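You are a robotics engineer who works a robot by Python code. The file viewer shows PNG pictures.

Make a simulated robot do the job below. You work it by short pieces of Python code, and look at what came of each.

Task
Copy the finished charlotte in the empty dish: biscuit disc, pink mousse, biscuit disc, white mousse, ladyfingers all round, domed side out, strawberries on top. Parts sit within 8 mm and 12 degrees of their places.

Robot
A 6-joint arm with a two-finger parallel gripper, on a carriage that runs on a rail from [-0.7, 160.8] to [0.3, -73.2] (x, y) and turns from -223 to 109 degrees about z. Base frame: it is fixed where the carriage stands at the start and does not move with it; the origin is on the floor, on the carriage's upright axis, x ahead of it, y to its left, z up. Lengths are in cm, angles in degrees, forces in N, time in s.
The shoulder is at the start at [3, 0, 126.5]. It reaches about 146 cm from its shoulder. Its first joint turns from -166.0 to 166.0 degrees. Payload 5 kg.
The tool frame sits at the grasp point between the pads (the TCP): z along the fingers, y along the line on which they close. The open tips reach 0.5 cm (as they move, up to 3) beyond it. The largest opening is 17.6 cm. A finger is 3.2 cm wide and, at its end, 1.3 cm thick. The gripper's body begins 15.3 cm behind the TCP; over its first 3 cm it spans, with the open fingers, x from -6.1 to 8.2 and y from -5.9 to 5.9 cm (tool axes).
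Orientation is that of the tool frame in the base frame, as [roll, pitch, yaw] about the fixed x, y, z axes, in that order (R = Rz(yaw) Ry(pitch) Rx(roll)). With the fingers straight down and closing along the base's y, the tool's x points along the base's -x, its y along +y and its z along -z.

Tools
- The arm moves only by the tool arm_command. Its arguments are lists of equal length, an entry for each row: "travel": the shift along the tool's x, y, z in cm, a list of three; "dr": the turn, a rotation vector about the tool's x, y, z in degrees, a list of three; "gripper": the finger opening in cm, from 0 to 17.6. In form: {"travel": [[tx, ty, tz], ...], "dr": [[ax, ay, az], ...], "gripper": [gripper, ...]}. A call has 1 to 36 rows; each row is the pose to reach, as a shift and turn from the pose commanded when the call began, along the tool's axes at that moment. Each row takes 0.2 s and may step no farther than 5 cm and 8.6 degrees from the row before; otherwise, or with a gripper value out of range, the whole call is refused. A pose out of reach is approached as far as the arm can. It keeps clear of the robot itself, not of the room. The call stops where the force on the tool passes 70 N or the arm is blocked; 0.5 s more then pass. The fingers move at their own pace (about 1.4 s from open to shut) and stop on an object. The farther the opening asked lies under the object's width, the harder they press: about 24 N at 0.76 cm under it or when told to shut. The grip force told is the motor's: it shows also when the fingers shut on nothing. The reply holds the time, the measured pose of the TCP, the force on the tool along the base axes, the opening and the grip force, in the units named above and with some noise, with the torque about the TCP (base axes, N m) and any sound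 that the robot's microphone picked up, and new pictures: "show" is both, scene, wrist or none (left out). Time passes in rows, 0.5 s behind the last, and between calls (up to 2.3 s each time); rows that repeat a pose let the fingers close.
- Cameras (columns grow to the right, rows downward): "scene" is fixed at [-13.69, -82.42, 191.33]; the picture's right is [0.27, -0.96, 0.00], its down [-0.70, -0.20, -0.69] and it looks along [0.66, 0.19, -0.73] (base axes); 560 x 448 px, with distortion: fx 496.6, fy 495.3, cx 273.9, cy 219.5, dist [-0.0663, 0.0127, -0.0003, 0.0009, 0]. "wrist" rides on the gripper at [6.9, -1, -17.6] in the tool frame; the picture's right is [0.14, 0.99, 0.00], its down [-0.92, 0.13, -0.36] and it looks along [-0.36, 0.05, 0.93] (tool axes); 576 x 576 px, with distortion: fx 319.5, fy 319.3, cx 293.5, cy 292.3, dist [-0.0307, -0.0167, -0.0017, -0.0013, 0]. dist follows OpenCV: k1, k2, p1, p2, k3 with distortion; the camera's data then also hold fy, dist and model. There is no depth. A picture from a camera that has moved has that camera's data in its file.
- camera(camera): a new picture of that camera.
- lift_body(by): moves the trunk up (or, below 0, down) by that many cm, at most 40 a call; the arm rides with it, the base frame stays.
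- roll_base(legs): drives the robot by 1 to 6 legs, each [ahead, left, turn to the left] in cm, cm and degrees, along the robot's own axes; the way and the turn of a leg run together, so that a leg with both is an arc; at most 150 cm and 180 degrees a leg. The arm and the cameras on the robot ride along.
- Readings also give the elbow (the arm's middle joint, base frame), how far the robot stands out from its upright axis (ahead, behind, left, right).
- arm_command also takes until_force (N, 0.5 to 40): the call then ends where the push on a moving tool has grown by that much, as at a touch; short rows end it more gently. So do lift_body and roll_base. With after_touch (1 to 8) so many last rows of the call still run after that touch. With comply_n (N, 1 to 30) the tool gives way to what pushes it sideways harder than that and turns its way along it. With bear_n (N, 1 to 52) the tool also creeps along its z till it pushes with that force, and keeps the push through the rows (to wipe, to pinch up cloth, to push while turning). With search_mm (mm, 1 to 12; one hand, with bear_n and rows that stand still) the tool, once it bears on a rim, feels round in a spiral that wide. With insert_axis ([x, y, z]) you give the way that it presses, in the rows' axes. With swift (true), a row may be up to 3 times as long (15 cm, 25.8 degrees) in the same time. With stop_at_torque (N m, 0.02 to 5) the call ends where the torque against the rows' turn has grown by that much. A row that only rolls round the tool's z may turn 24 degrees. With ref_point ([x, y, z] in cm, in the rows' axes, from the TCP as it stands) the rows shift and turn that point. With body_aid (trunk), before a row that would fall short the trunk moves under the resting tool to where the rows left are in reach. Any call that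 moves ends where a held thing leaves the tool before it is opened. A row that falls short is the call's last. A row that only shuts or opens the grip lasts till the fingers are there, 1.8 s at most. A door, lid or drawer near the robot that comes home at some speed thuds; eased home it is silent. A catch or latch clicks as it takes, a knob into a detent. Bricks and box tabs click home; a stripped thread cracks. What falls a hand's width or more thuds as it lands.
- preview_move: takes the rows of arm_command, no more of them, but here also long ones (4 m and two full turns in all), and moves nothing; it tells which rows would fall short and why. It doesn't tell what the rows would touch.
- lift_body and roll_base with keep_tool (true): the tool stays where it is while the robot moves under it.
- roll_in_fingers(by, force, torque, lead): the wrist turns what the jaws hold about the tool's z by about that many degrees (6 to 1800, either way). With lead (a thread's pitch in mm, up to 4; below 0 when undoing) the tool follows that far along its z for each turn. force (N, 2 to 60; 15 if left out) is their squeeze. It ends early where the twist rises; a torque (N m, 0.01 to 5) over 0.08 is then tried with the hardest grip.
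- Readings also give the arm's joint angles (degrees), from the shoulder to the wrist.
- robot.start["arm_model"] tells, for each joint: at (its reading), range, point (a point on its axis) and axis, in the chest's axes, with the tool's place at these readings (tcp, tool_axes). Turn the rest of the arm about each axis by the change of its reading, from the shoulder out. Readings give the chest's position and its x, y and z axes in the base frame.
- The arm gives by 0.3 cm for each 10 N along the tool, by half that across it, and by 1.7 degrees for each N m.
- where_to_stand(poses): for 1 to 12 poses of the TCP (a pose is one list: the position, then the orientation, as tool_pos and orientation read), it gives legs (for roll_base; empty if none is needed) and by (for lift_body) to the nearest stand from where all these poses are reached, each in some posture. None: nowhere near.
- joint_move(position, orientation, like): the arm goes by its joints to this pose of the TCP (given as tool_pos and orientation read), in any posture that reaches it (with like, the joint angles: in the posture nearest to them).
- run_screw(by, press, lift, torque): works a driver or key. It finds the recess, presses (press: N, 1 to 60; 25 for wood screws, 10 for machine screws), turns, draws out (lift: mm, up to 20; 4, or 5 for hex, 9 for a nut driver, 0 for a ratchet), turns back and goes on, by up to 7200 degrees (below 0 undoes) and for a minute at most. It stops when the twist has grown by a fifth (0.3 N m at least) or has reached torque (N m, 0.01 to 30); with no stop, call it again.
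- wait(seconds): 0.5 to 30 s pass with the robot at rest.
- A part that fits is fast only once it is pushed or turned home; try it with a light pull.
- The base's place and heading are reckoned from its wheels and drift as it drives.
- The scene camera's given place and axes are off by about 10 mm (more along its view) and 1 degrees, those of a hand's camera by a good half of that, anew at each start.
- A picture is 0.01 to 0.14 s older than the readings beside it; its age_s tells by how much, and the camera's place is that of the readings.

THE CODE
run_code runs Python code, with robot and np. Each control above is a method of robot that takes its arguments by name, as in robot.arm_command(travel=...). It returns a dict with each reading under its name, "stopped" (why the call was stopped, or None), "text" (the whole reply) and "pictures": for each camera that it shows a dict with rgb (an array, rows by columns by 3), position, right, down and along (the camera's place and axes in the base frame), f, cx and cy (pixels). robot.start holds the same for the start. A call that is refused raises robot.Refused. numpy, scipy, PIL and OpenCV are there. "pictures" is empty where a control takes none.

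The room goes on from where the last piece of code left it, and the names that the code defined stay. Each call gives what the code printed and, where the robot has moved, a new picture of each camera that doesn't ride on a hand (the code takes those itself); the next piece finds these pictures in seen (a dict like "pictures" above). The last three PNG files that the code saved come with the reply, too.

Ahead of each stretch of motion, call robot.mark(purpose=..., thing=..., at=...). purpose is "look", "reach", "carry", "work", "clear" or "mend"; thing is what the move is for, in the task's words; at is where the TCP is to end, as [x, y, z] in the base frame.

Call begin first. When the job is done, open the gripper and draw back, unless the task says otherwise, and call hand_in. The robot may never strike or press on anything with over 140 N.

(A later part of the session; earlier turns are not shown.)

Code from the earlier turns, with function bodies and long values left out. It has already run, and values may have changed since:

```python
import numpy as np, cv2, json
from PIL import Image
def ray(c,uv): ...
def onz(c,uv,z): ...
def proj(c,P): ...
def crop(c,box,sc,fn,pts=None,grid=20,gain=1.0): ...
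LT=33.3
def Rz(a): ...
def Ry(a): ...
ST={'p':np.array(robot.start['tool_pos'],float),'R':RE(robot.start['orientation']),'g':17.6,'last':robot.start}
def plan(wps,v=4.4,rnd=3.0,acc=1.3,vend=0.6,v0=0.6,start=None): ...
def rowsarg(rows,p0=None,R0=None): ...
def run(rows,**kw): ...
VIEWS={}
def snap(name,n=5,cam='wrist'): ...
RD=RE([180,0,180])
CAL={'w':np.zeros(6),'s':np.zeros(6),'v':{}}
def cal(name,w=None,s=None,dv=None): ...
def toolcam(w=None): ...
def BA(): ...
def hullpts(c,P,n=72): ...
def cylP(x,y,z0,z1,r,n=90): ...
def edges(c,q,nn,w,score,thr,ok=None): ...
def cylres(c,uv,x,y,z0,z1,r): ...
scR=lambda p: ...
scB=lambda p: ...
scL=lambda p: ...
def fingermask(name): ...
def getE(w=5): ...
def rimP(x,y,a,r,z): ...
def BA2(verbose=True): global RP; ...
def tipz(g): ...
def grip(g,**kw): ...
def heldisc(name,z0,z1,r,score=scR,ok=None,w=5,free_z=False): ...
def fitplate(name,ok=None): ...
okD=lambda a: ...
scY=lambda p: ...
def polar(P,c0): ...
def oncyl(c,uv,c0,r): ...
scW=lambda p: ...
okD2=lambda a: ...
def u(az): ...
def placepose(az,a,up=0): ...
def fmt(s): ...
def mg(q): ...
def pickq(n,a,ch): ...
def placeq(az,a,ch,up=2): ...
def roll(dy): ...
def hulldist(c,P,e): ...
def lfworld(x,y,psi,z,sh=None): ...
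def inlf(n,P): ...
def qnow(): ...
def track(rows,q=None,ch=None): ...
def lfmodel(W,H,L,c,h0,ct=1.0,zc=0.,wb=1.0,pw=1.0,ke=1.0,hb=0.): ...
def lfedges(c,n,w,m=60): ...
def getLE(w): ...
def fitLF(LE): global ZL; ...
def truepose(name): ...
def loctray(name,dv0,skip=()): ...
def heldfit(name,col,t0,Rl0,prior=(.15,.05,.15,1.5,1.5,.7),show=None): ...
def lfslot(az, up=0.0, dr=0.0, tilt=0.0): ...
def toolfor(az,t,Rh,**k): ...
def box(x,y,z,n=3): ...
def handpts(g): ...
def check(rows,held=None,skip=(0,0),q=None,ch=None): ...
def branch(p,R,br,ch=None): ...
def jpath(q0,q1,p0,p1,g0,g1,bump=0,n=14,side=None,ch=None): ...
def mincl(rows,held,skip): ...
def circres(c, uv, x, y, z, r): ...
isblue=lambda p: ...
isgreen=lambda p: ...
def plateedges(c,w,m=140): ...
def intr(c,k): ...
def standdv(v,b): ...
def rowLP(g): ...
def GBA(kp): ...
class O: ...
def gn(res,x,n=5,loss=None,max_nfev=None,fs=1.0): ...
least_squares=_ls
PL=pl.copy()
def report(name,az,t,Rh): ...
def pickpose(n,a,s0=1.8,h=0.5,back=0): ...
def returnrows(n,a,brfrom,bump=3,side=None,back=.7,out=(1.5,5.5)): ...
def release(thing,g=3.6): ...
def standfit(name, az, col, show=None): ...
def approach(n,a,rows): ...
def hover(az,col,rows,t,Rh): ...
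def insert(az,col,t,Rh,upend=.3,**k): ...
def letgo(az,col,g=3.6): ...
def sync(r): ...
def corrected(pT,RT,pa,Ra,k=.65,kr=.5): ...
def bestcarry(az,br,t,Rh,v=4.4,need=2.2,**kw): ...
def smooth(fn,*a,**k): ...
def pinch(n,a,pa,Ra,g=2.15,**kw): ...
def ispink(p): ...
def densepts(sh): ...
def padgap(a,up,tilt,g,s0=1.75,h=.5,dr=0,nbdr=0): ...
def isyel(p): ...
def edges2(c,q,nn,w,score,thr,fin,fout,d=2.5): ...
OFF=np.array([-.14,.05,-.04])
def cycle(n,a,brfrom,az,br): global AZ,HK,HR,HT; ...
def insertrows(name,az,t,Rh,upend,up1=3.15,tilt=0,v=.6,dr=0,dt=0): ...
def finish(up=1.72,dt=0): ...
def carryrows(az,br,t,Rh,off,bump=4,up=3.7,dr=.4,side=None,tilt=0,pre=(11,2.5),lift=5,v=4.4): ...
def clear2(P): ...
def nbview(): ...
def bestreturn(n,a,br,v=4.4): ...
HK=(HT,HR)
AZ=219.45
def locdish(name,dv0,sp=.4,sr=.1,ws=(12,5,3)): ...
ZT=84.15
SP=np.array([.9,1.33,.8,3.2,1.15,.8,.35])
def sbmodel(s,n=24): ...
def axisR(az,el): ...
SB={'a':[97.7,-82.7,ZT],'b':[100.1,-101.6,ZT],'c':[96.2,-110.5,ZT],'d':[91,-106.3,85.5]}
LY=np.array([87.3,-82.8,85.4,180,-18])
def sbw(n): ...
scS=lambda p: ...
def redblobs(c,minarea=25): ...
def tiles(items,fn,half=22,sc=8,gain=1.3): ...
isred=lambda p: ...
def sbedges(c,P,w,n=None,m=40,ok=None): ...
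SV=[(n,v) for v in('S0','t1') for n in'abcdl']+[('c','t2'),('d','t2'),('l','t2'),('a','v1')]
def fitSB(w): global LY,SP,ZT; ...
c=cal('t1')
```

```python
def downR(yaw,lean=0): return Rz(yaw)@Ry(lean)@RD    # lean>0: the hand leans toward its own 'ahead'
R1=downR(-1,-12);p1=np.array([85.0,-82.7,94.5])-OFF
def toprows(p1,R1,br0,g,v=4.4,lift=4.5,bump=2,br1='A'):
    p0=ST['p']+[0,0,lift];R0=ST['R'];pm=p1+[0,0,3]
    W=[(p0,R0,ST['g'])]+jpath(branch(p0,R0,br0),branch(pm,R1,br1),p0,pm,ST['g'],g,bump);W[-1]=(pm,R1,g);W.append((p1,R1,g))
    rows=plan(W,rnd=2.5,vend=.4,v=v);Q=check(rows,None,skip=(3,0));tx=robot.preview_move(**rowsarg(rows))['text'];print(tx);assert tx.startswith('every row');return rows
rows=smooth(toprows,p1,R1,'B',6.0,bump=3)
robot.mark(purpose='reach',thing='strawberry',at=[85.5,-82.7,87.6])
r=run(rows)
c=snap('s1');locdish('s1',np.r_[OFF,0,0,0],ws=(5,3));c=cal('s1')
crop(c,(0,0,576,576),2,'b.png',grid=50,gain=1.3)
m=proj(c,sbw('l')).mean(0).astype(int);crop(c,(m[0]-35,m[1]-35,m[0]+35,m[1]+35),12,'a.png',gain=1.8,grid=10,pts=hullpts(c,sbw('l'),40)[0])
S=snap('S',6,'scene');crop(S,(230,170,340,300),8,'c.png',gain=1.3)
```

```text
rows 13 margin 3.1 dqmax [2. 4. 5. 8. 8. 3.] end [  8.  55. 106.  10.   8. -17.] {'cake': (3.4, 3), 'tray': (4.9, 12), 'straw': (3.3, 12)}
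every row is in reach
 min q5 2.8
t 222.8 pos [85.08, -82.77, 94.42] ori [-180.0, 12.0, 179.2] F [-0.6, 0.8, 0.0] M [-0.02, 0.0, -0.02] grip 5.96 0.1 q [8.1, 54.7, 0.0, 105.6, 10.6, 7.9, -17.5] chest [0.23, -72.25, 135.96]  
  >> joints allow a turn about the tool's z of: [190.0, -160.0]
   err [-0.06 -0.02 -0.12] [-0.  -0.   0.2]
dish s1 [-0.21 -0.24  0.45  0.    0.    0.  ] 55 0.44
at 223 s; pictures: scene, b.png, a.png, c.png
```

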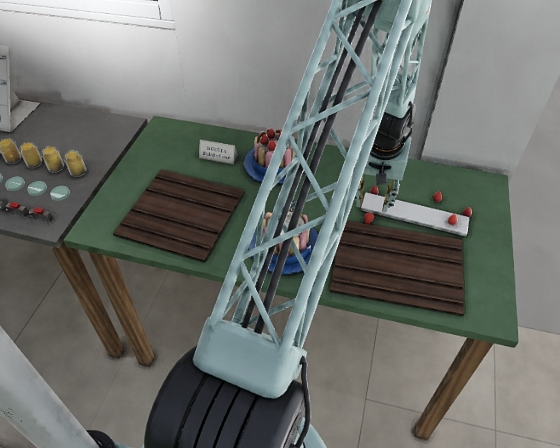

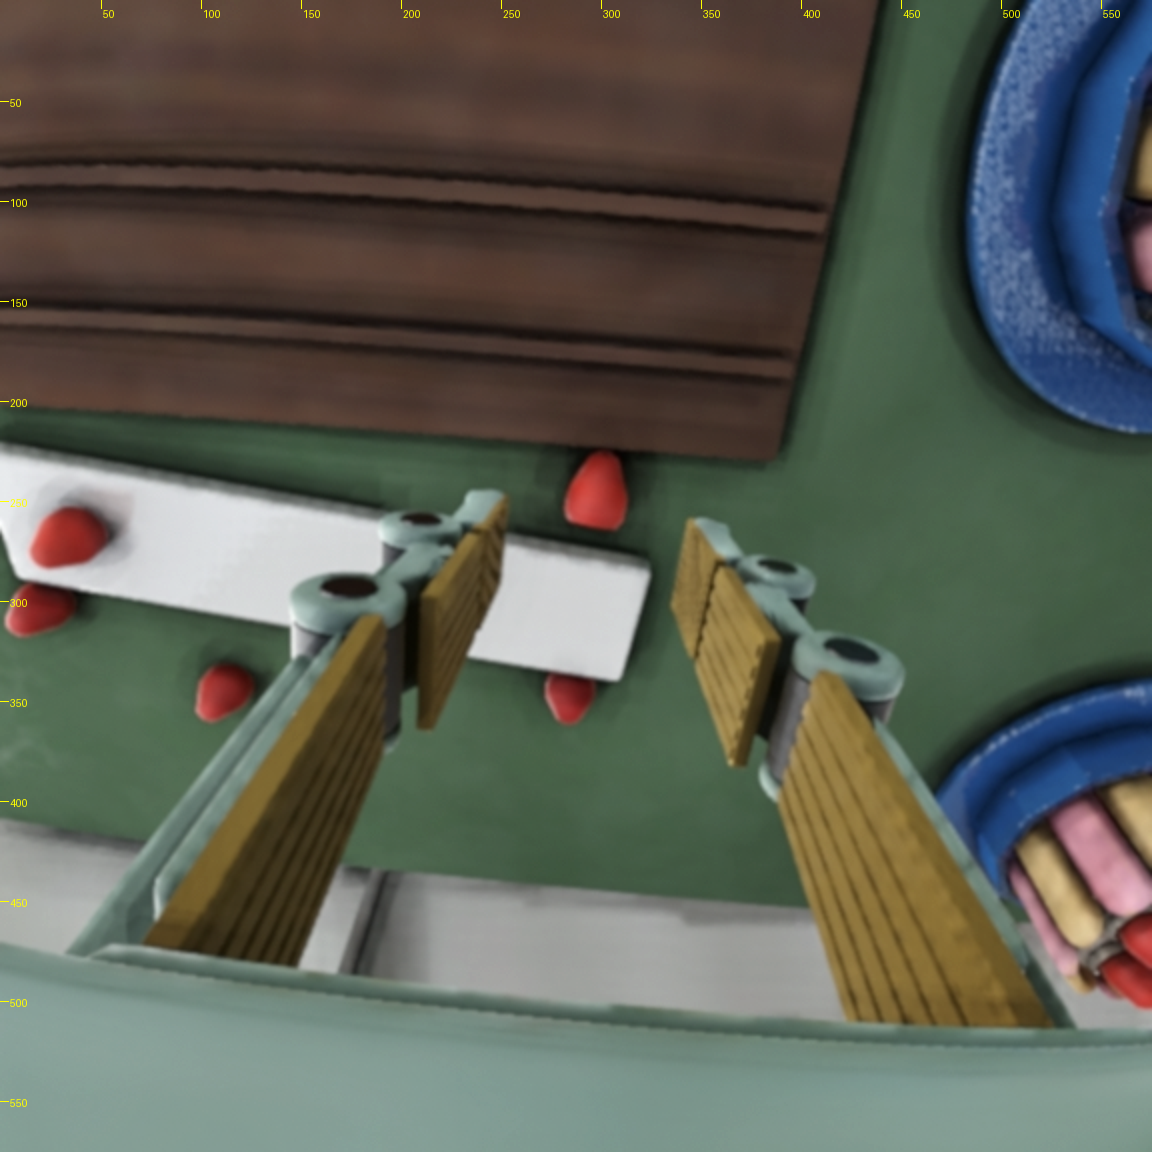

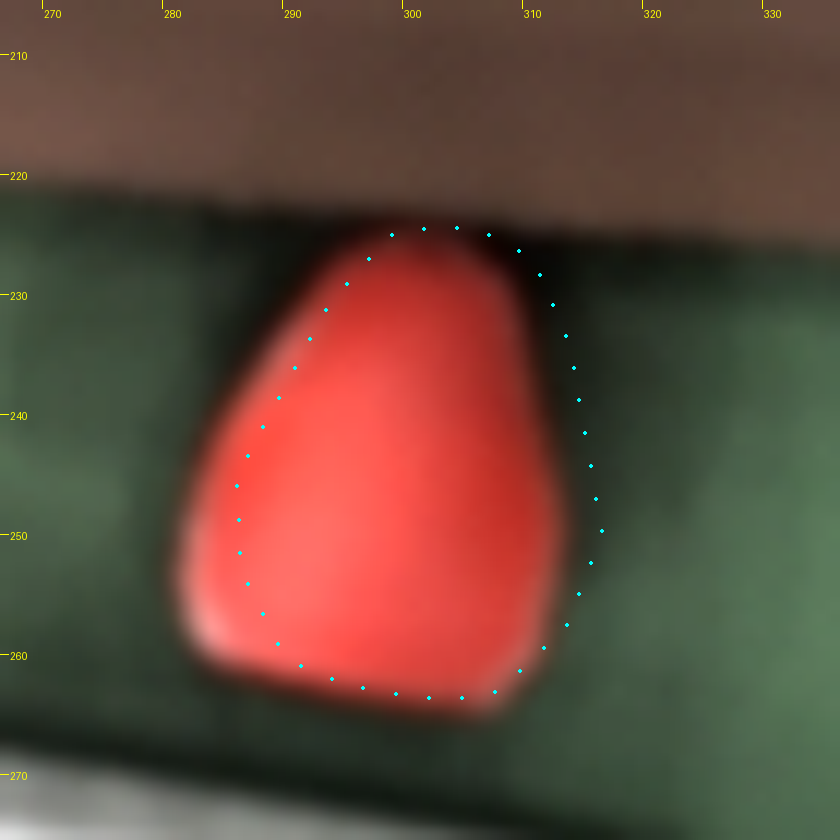

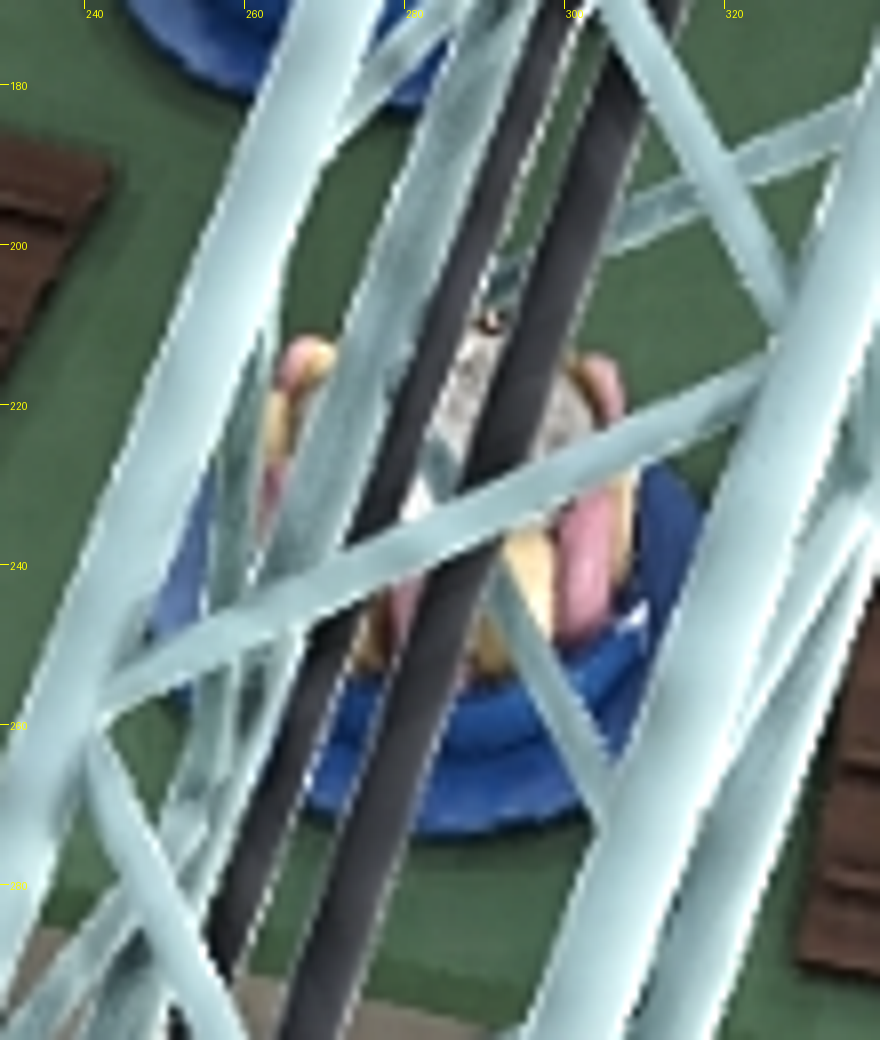

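```python
CAL['v']['s1']=np.array([-.05,.05,0,0,0,0])
def sbmodel(s,n=24):
    # base r, widest r, its height, height, shoulder r, shoulder height below the tip, tip r
    zs=[0,s[2]*.4,s[2],s[3]-s[5],s[3]];rs=[s[0],s[0]*.4+s[1]*.6,s[1],s[4],s[6]]
    a=np.linspace(0,2*np.pi,n,endpoint=False);return np.concatenate([np.c_[r*np.cos(a),r*np.sin(a),np.full(n,z)] for r,z in zip(rs,zs)])
SP=np.array([1.1,1.37,1.1,3.25,.7,.45,.2]);LY=np.array([87.65,-82.8,85.6,178,-21])
SV=[(n,v) for v in('S0','t1','s1') for n in'abcdl']+[('c','t2'),('d','t2'),('l','t2'),('a','v1')]
def sbedges(c,P,w,n=None,m=40,ok=None):
    q,nn=hullpts(c,P,m);d=1.5 if c['rgb'].shape[0]==448 else 2.5
    def fout(o,i):
        if isred(o) and o[0]>.6*i[0]: return False
        if n in('a','c') and min(o)>90: return False
        if o[0]>70 and o[0]>o[2]*1.35 and o[1]>o[2]*1.15: return False
        return True
    return edges2(c,q,nn,w,lambda p:p[...,0]-p[...,1],5,isred,fout,d=d)
def fitSB(w):
    global SP,LY,ZT
    EE={(n,v):sbedges(cal(v),sbw(n),w if v!='S0' else w*.6,n,m=70 if v=='s1' else 30) for n,v in SV};C={v:cal(v) for n,v in SV};S_=SP.copy()
    def res(x):
        s=x[:7];M=sbmodel(s);P={n:M+[*x[7+2*i:9+2*i],x[15] if n!='d' else x[16]] for i,n in enumerate('abcd')};P['l']=M@axisR(*x[20:22]).T+x[17:20];C['s1']=cal('s1',dv=np.r_[x[23:26],0,0,0])
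        return np.concatenate([hulldist(C[v],P[n],e)-x[22] for (n,v),e in EE.items() if len(e)]+[(s-S_)/.3,[(P['l'][:,2].min()-x[15])/.02,(x[15]-84.15)/.1,x[22]/.15,(x[21]+np.degrees(np.arctan2(s[1]-s[4],s[3]-s[5]-s[2])))/1.5],(x[23:26]-[-.05,.05,0])/.08])
    x=np.r_[SP,np.array([SB[n][:2] for n in'abcd']).ravel(),ZT,SB['d'][2],LY,0,CAL['v']['s1'][:3]]
    o=least_squares(res,x,loss='soft_l1',f_scale=.5);x=o.x;SP=x[:7];ZT=x[15];LY=x[17:22];CAL['v']['s1']=np.r_[x[23:26],0,0,0]
    for i,n in enumerate('abcd'):SB[n]=np.r_[x[7+2*i:9+2*i],x[15] if n!='d' else x[16]]
    print(SP.round(2),{n:SB[n].round(2).tolist() for n in SB},LY.round(2),x[22:].round(2),np.median(np.abs(o.fun)).round(2))
fitSB(4);fitSB(2.5)
tiles([(cal(v),sbw(n)) for n,v in SV],'a.png',half=24,sc=7)
```

```text
[1.07 1.35 1.02 2.96 0.7  0.3  0.39] {'a': [97.94, -82.72, 84.02], 'b': [100.75, -101.64, 84.02], 'c': [96.35, -110.54, 84.02], 'd': [90.9, -106.16, 85.45]} [ 87.5  -82.75  85.6  176.21 -16.81] [-0.16 -0.11  0.04 -0.  ] 0.22
[1.06 1.33 1.03 2.92 0.72 0.32 0.44] {'a': [97.95, -82.73, 84.02], 'b': [100.74, -101.64, 84.02], 'c': [96.35, -110.53, 84.02], 'd': [90.9, -106.16, 85.45]} [ 87.49 -82.75  85.59 176.52 -16.18] [-0.1  -0.11  0.04 -0.01] 0.2
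at 223 s; pictures: t.png, a.png
```

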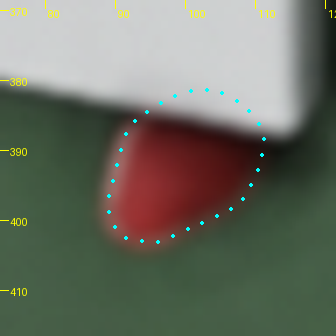

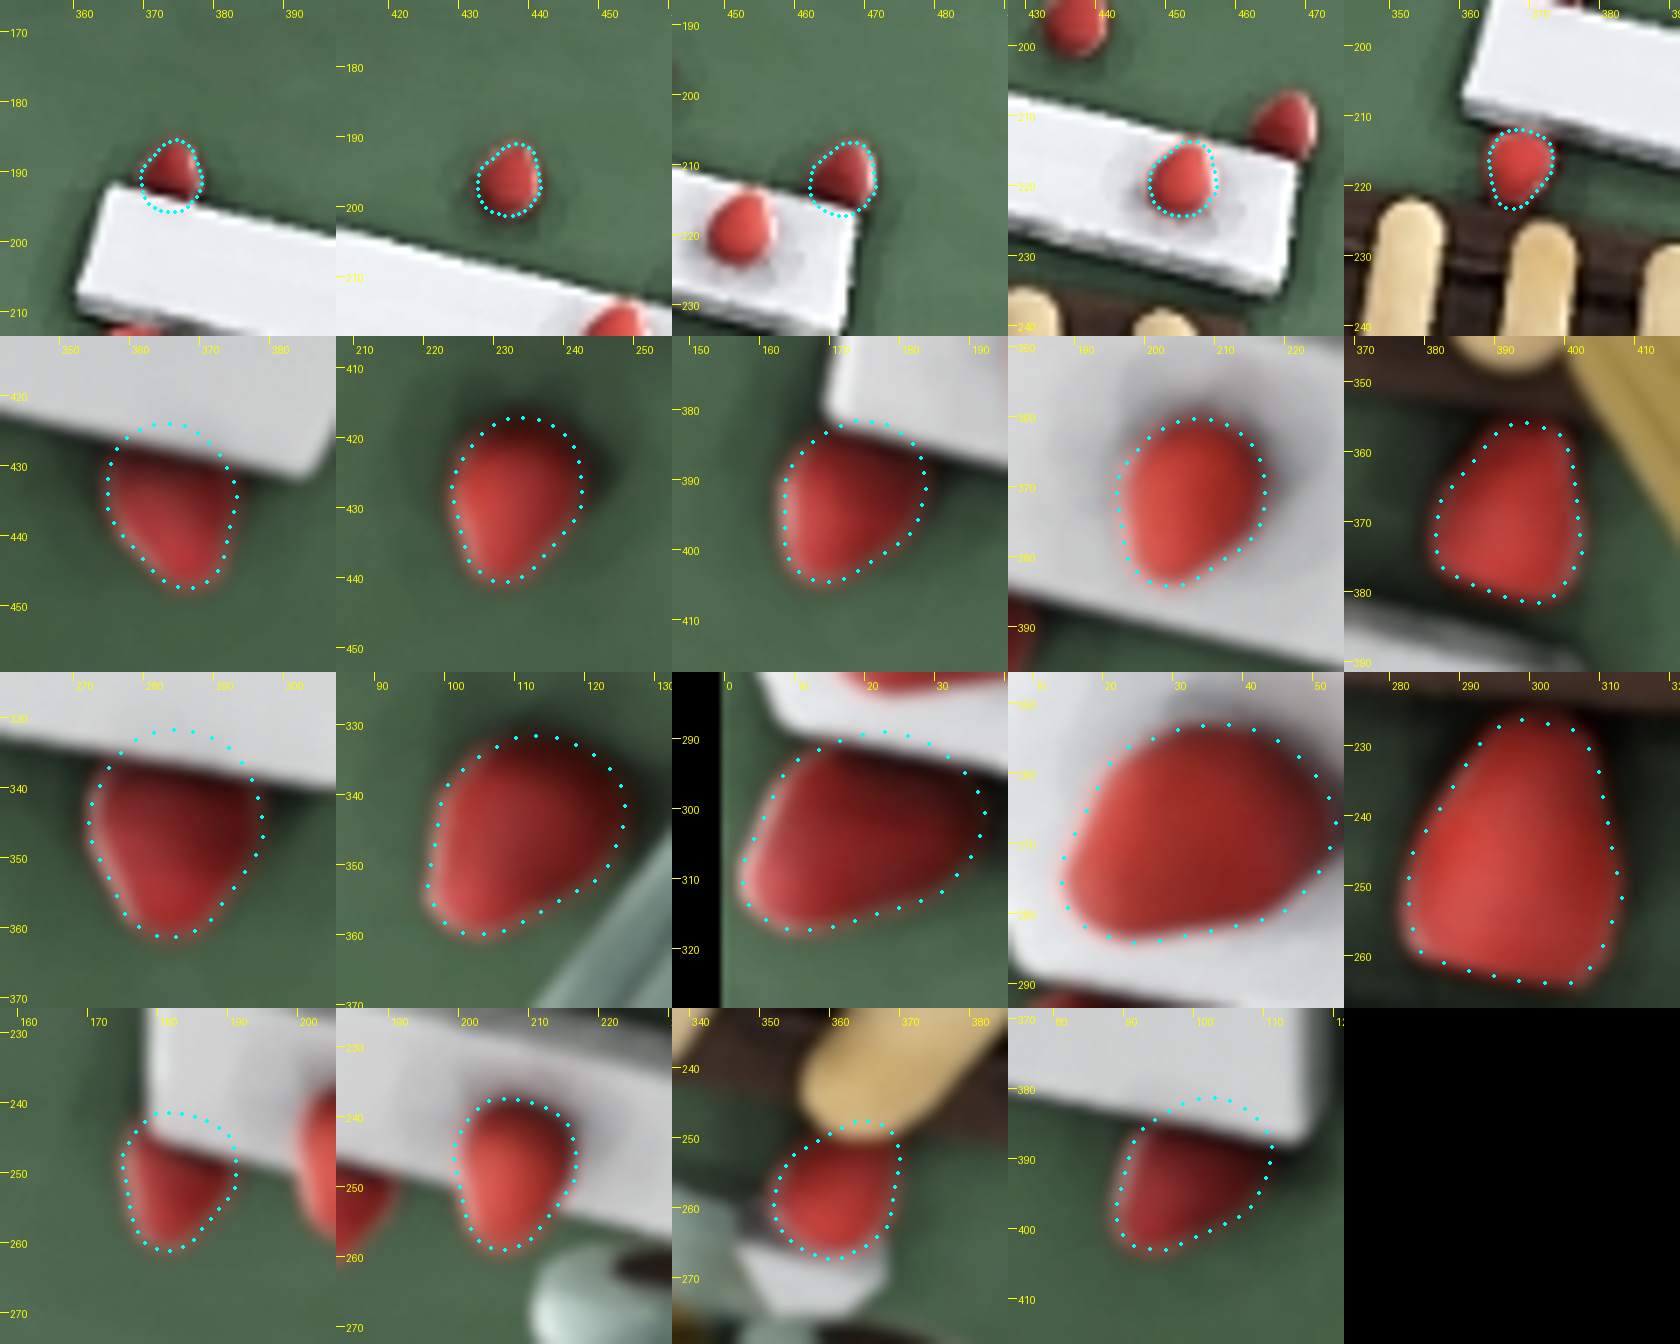

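```python
import inspect
r=robot.camera(camera='wrist');Image.fromarray(r['pictures']['wrist']['rgb']).resize((1152,1152),Image.BICUBIC).save('w.png')
r=robot.camera(camera='scene');Image.fromarray(r['pictures']['scene']['rgb']).resize((1120,896),Image.BICUBIC).save('s.png')
print(list(VIEWS.keys()))
```

```text
['v1', 'W0', 'S0', 'S1', 'v2', 'v3', 'S', 'v3b', 'v4', 'v5', 'v6', 'v7', 'v8', 'v9', 'v10', 'v11', 'v12', 'v13', 'v14', 'v15', 'v16', 't1', 'k1', 'k2', 'k3', 'h1', 'h2', 'h3', 'k', 'h', 't2', 'ky1', 'ky0', 's1']
at 223 s; pictures: w.png, s.png
```

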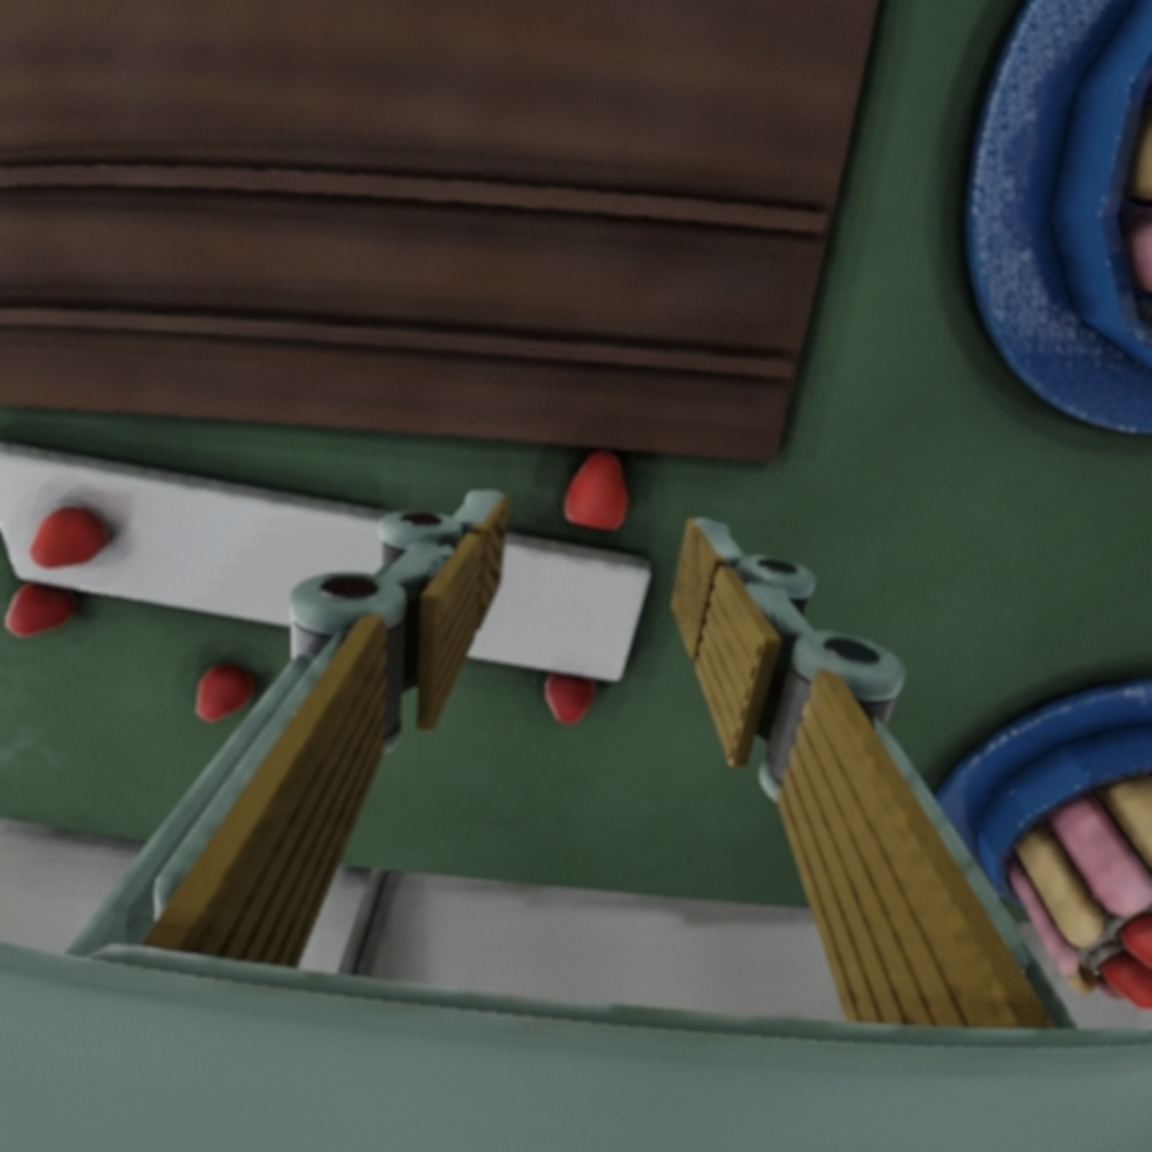

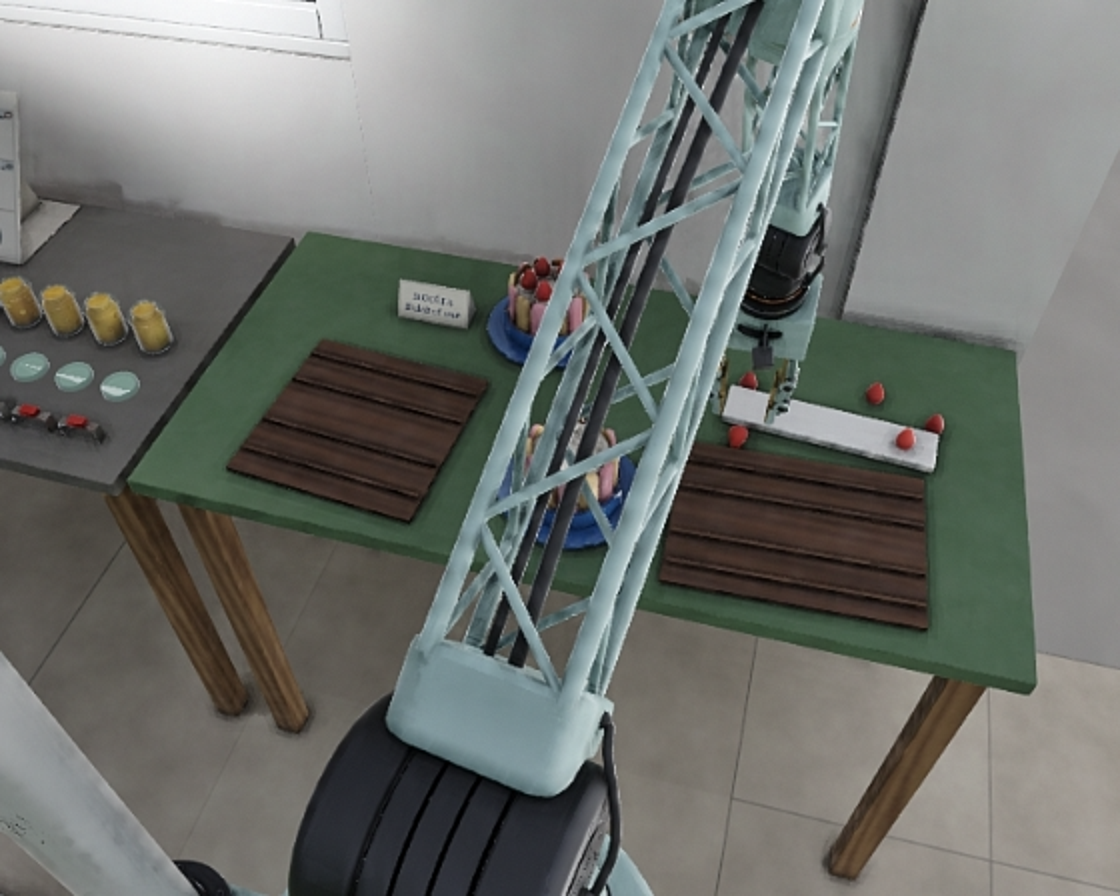

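```python
c=cal('s1');tc=toolcam()
crop(c,(320,240,480,420),6,'a.png',gain=1.6,grid=10)
crop(c,(120,230,280,410),6,'b.png',gain=1.6,grid=10)
for n in VIEWS:
    cc=cal(n) if n not in('S','S0','S1') else None
    if cc is None or cc['rgb'].shape[0]==448: continue
    print(n,proj(cc,np.array([[70.61,-61.7,92.8]])).round(),np.round(np.linalg.norm(np.array(cc['position'])-[70.61,-61.7,92.8])),proj(cc,np.array([[103.1,-49.75,94]])).round(),np.round(np.linalg.norm(np.array(cc['position'])-[103.1,-49.75,94])))
print(VIEWS['s1']['g'],tipz(6),tipz(2.6),LT)
```

```text
v1 [[258. 230.]] 30.0 [[327. 500.]] 48.0
W0 [[269. 556.]] 85.0 [[303. 634.]] 115.0
v2 [[ 65. 243.]] 31.0 [[151. 540.]] 49.0
v3 [[-127.  280.]] 27.0 [[ 68. 630.]] 46.0
v3b [[-127.  281.]] 27.0 [[ 68. 630.]] 46.0
v4 [[300. 297.]] 18.0 [[317. 631.]] 44.0
v5 [[296. 309.]] 17.0 [[315. 644.]] 44.0
v6 [[296. 307.]] 17.0 [[315. 642.]] 44.0
v7 [[-30.  55.]] 24.0 [[ 82. 558.]] 34.0
v8 [[297. 298.]] 18.0 [[314. 631.]] 44.0
v9 [[297. 305.]] 17.0 [[315. 641.]] 44.0
v10 [[3343.  799.]] 46.0 [[-10. 475.]] 54.0
v11 [[298. 293.]] 19.0 [[315. 618.]] 44.0
v12 [[296. 296.]] 18.0 [[314. 624.]] 44.0
v13 [[25450. 17711.]] 39.0 [[-92. 419.]] 39.0
v14 [[297. 280.]] 20.0 [[343. 595.]] 45.0
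v15 [[295. 283.]] 20.0 [[343. 603.]] 45.0
v16 [[298. 239.]] 28.0 [[337. 516.]] 48.0
t1 [[648. 316.]] 47.0 [[580. 533.]] 68.0
k1 [[673. 324.]] 38.0 [[-12890099. -10492423.]] 53.0
k2 [[577. 327.]] 37.0 [[-1.93250436e+09 -1.67140379e+09]] 54.0
k3 [[569. 326.]] 37.0 [[-3.10306326e+09 -2.66994200e+09]] 54.0
h1 [[295. 285.]] 29.0 [[-1914. -9030.]] 15.0
h2 [[291. 302.]] 27.0 [[208. 378.]] 59.0
h3 [[291. 304.]] 27.0 [[209. 374.]] 60.0
k [[578. 148.]] 30.0 [[-76171. -57844.]] 34.0
h [[290. 286.]] 29.0 [[211. 363.]] 61.0
t2 [[575. 288.]] 51.0 [[466. 359.]] 79.0
ky1 [[630. 163.]] 34.0 [[-90813. -58640.]] 38.0
ky0 [[569. 147.]] 30.0 [[-47607. -35538.]] 34.0
s1 [[663. 119.]] 28.0 [[592. 472.]] 47.0
Traceback (most recent call last):
  File "code84", line 8, in <module>
    print(VIEWS['s1']['g'],tipz(6),tipz(2.6),LT)
          ~~~~~~~~~~~^^^^^
KeyError: 'g'
at 223 s; pictures: a.png, b.png
```

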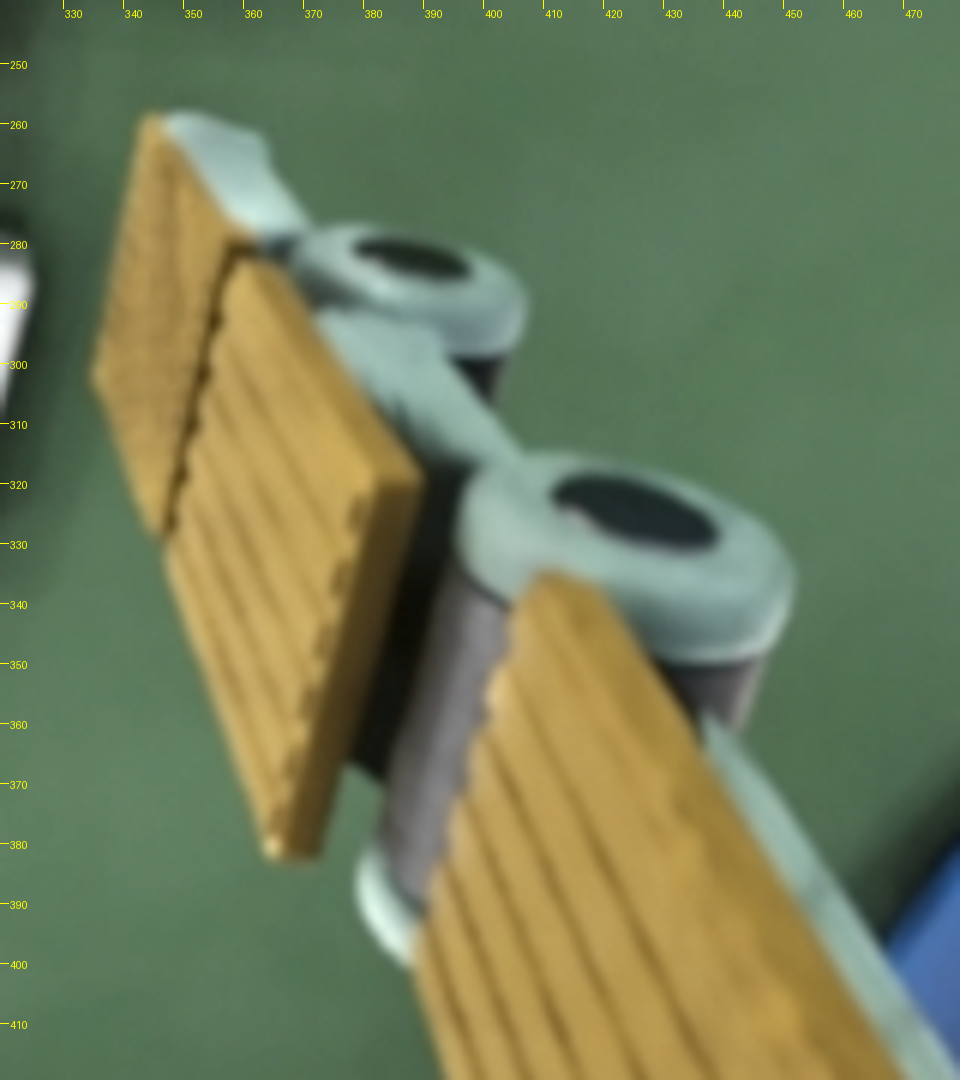

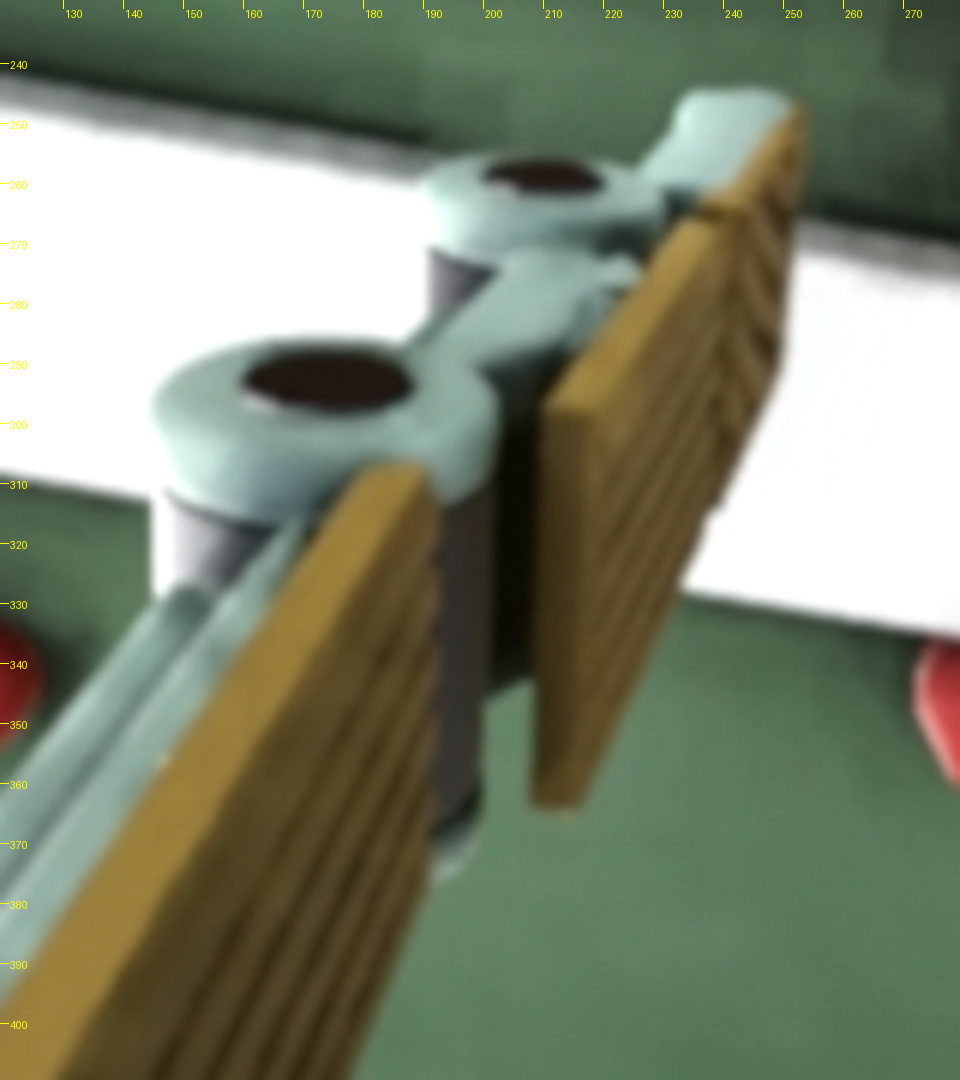

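```python
print(tipz(6),tipz(2.6),LT)
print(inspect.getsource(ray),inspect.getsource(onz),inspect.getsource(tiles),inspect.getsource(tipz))
def onpl(c,uv,ax,val):
    d=ray(c,np.array(uv,float));d=np.ravel(d);o=np.array(c['position']);return o+d*(val-o[ax])/d[ax]
for uv in[(343.5,259),(335,302),(357,280),(346,329),(358,283),(382,321),(364,381),(408,336)]: print(uv,onpl(tc,uv,1,2.94).round(2))
for uv in[(253,248),(250,291),(245,264),(217,298),(215,364)]: print(uv,onpl(tc,uv,1,-3.06).round(2))
for xx in(1.8,2.0,2.2,2.4):
    print(xx,[onpl(tc,uv,0,xx).round(2)[1:].tolist() for uv in[(388,282.5),(210,259),(425,325),(174,293),(452,337),(145,297),(407,290),(190,262),(363,262),(233,246)]])
c=cal('v16');crop(c,(238,180,358,300),8,'a.png',gain=1.0,grid=10)
c=cal('h');crop(c,(230,226,350,346),8,'b.png',gain=1.0,grid=10)
c=cal('v7');crop(c,(20,470,170,576),7,'c.png',gain=1.2,grid=10)
```

```text
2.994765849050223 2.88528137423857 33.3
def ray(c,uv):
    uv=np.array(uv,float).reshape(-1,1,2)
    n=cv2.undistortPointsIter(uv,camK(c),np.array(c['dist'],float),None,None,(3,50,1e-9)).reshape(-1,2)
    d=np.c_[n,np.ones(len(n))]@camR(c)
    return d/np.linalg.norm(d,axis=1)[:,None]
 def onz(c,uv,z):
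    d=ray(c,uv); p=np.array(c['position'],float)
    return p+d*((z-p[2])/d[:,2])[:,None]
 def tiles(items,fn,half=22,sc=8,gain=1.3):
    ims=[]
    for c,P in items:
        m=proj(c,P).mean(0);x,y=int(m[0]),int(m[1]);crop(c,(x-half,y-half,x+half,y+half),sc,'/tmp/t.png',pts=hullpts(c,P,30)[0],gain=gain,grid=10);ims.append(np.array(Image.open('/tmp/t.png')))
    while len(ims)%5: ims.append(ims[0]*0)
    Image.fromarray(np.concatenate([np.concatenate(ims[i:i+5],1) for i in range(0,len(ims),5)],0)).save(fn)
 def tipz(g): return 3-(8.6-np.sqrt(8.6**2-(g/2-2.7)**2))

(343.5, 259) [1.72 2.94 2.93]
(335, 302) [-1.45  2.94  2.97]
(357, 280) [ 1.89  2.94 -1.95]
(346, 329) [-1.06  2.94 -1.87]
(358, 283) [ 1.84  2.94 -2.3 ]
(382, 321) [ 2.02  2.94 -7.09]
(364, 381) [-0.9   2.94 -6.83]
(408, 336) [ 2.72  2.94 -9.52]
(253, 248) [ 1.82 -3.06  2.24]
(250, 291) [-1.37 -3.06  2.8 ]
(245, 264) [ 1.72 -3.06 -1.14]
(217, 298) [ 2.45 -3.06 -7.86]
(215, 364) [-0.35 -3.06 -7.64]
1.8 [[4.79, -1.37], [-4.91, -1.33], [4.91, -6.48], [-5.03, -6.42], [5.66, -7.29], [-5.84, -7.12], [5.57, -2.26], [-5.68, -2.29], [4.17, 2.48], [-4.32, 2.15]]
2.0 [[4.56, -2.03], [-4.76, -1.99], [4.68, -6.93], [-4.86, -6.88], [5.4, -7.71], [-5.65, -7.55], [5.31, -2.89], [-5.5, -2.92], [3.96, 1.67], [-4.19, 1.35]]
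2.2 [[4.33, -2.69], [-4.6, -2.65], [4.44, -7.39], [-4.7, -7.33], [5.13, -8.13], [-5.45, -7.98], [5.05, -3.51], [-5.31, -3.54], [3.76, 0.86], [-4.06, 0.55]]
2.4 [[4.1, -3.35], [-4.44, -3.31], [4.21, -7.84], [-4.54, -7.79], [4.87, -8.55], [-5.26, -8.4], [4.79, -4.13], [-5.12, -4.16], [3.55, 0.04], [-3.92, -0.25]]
at 223 s; pictures: a.png, b.png, c.png
```

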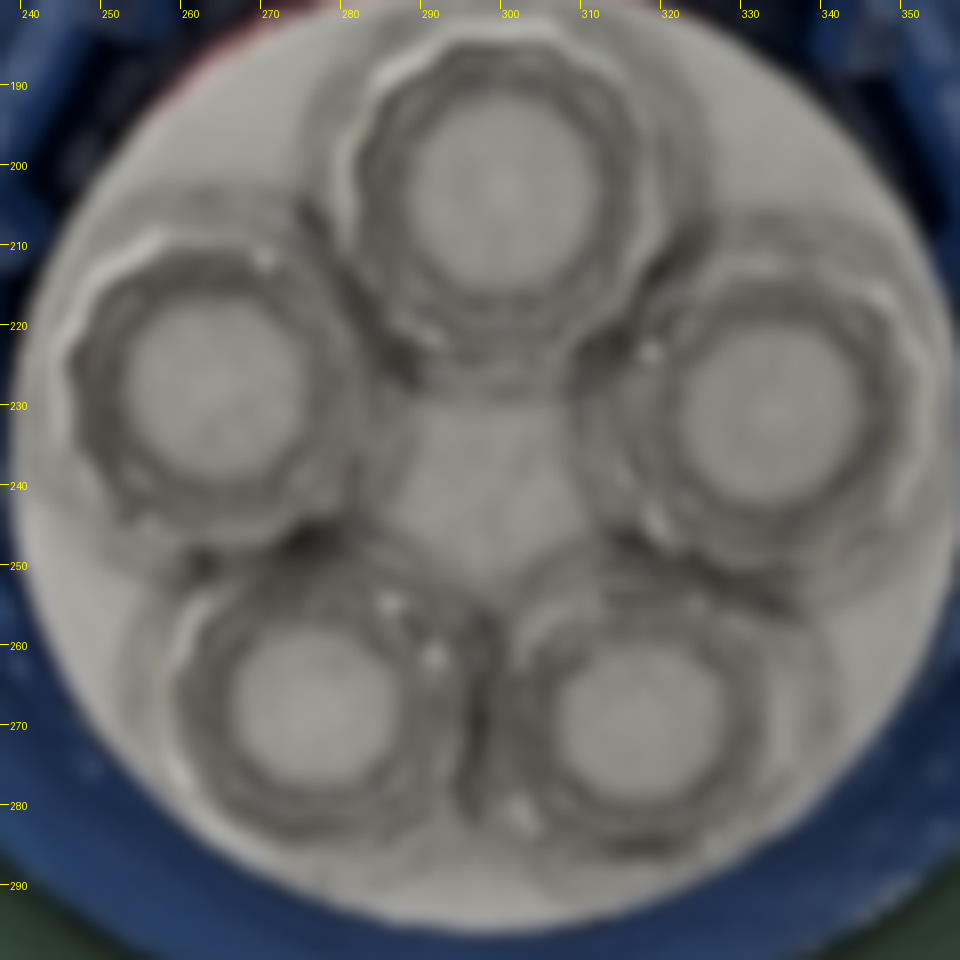

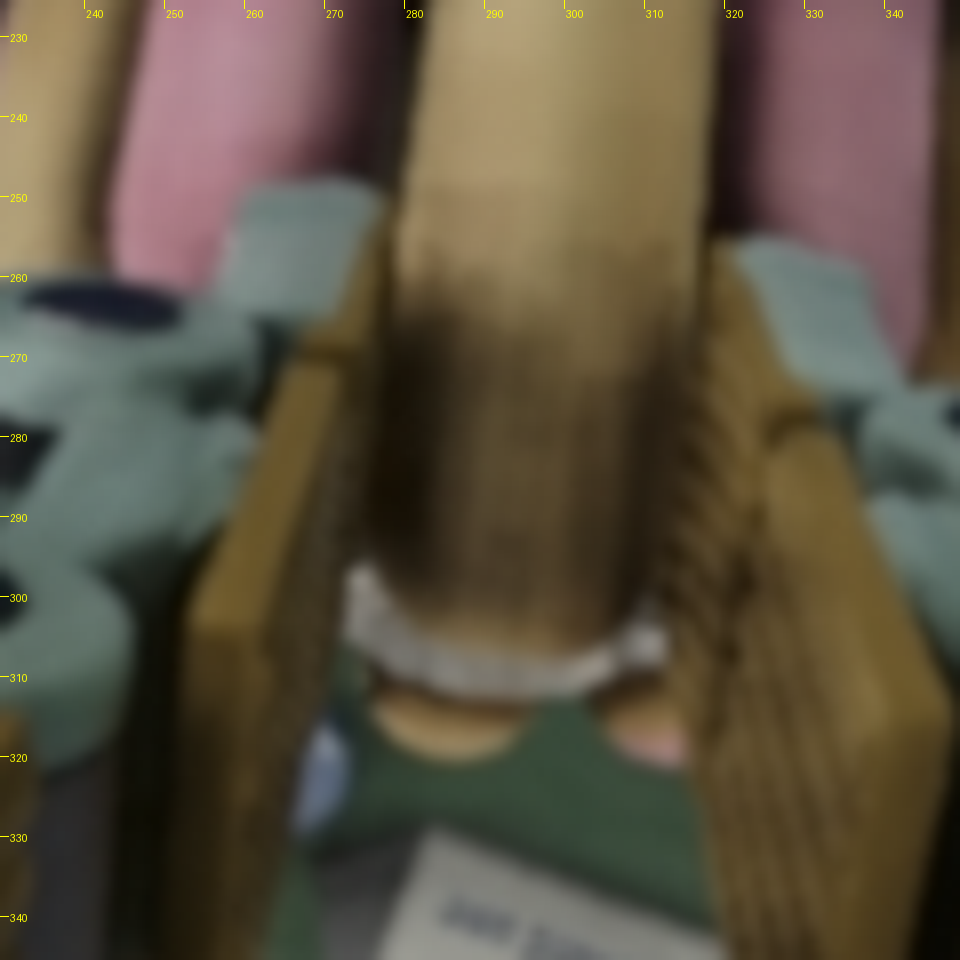

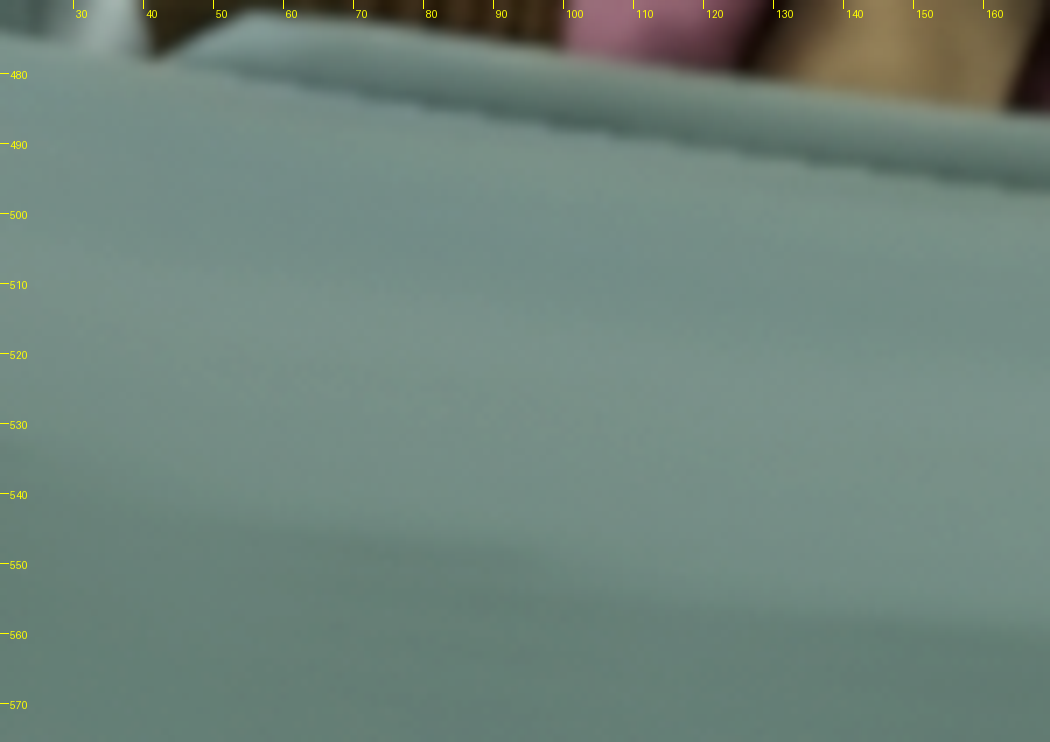

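```python
Pc=np.array([[84.4,-77.5,84.8]])
for n in VIEWS:
    try: cc=cal(n)
    except Exception as e: print(n,e);continue
    d=Pc[0]-np.array(cc['position'])
    if d@np.array(cc['along'])<0.4*np.linalg.norm(d): continue
    print(n,proj(cc,Pc).round(),np.round(cc['position'],1),CAL['v'].get(n,np.zeros(3))[:3].round(2))
c=cal('s1');crop(c,(260,200,420,300),7,'a.png',gain=2.0,grid=10,pts=hullpts(c,sbw('l'),30)[0])
```

```text
v1 [[132. 310.]] [ 65.4 -59.  121.9] [-0.   -0.01 -0.04]
W0 [[202. 547.]] [ -4.1 -66.3 133.1] [0.   0.01 0.01]
S0 [[350. 220.]] [-14.5 -82.6 191. ] [0. 0. 0.]
S1 [[350. 220.]] [-14.5 -82.6 191. ] [0. 0. 0.]
v2 [[-26. 300.]] [ 60.  -46.  116.9] [0.01 0.06 0.02]
v3 [[-127.  335.]] [ 59.5 -40.6 106.1] [0.   0.01 0.11]
S [[350. 220.]] [-14.5 -82.6 191. ] [0. 0. 0.]
v3b [[-127.  336.]] [ 59.5 -40.6 106. ] [0. 0. 0.]
v4 [[ 86. 352.]] [ 64.5 -63.8 109.2] [-0.02 -0.01  0.02]
v5 [[ 76. 361.]] [ 64.2 -63.7 108.1] [0. 0. 0.]
v6 [[ 77. 360.]] [ 64.2 -63.7 108.2] [ 0.03 -0.02  0.13]
v7 [[-121.  203.]] [ 73.2 -42.4 107.5] [ 0.01  0.   -0.07]
v8 [[ 84. 352.]] [ 64.3 -63.7 109.2] [-0.02  0.03 -0.03]
v9 [[ 78. 358.]] [ 64.3 -63.7 108.3] [-0.01  0.05  0.06]
v11 [[ 92. 347.]] [ 64.2 -63.8 110.2] [-0.03 -0.01 -0.02]
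v12 [[ 87. 350.]] [ 64.2 -63.7 109.7] [-0.08 -0.06 -0.  ]
v14 [[114. 351.]] [ 64.2 -63.2 112.2] [ 0.02 -0.09  0.02]
v15 [[108. 355.]] [ 64.2 -63.1 111.4] [-0.04 -0.04  0.02]
v16 [[149. 309.]] [ 65.2 -62.9 120.5] [ 0.02 -0.01 -0.03]
t1 [[434. 362.]] [ 65.3 -99.9 120.4] [-0.05  0.02 -0.02]
k1 [[546. 548.]] [ 79.7 -96.2 106.3] [-0.01  0.03  0.  ]
k2 [[553. 582.]] [ 77.8 -96.1 105.4] [-0.04  0.02  0.05]
k3 [[556. 582.]] [ 77.9 -96.2 105.3] [-0.01  0.01  0.01]
h1 [[560. 160.]] [ 96.1 -56.3 104.9] [-0.12  0.04 -0.09]
h2 [[ 85. 202.]] [ 52.3 -78.1 104.4] [0.09 0.23 0.26]
h3 [[ 85. 203.]] [ 51.9 -78.5 103.7] [-0.19 -0.   -0.02]
k [[309. 343.]] [ 91.1 -79.5 104.8] [ 0.03 -0.05  0.04]
h [[ 93. 192.]] [ 51.2 -78.7 105.7] [-0.06  0.04  0.07]
t2 [[398. 256.]] [  45.9 -101.9  110.9] [-0.05  0.07  0.07]
ky1 [[385. 347.]] [ 92.  -84.6 105.1] [-0.01  0.13  0.09]
ky0 [[307. 338.]] [ 91.8 -79.3 105.1] [ 0.07 -0.01 -0.06]
s1 [[362. 232.]] [ 74.8 -83.5 110.5] [-0.11  0.04 -0.01]
at 223 s; pictures: a.png
```

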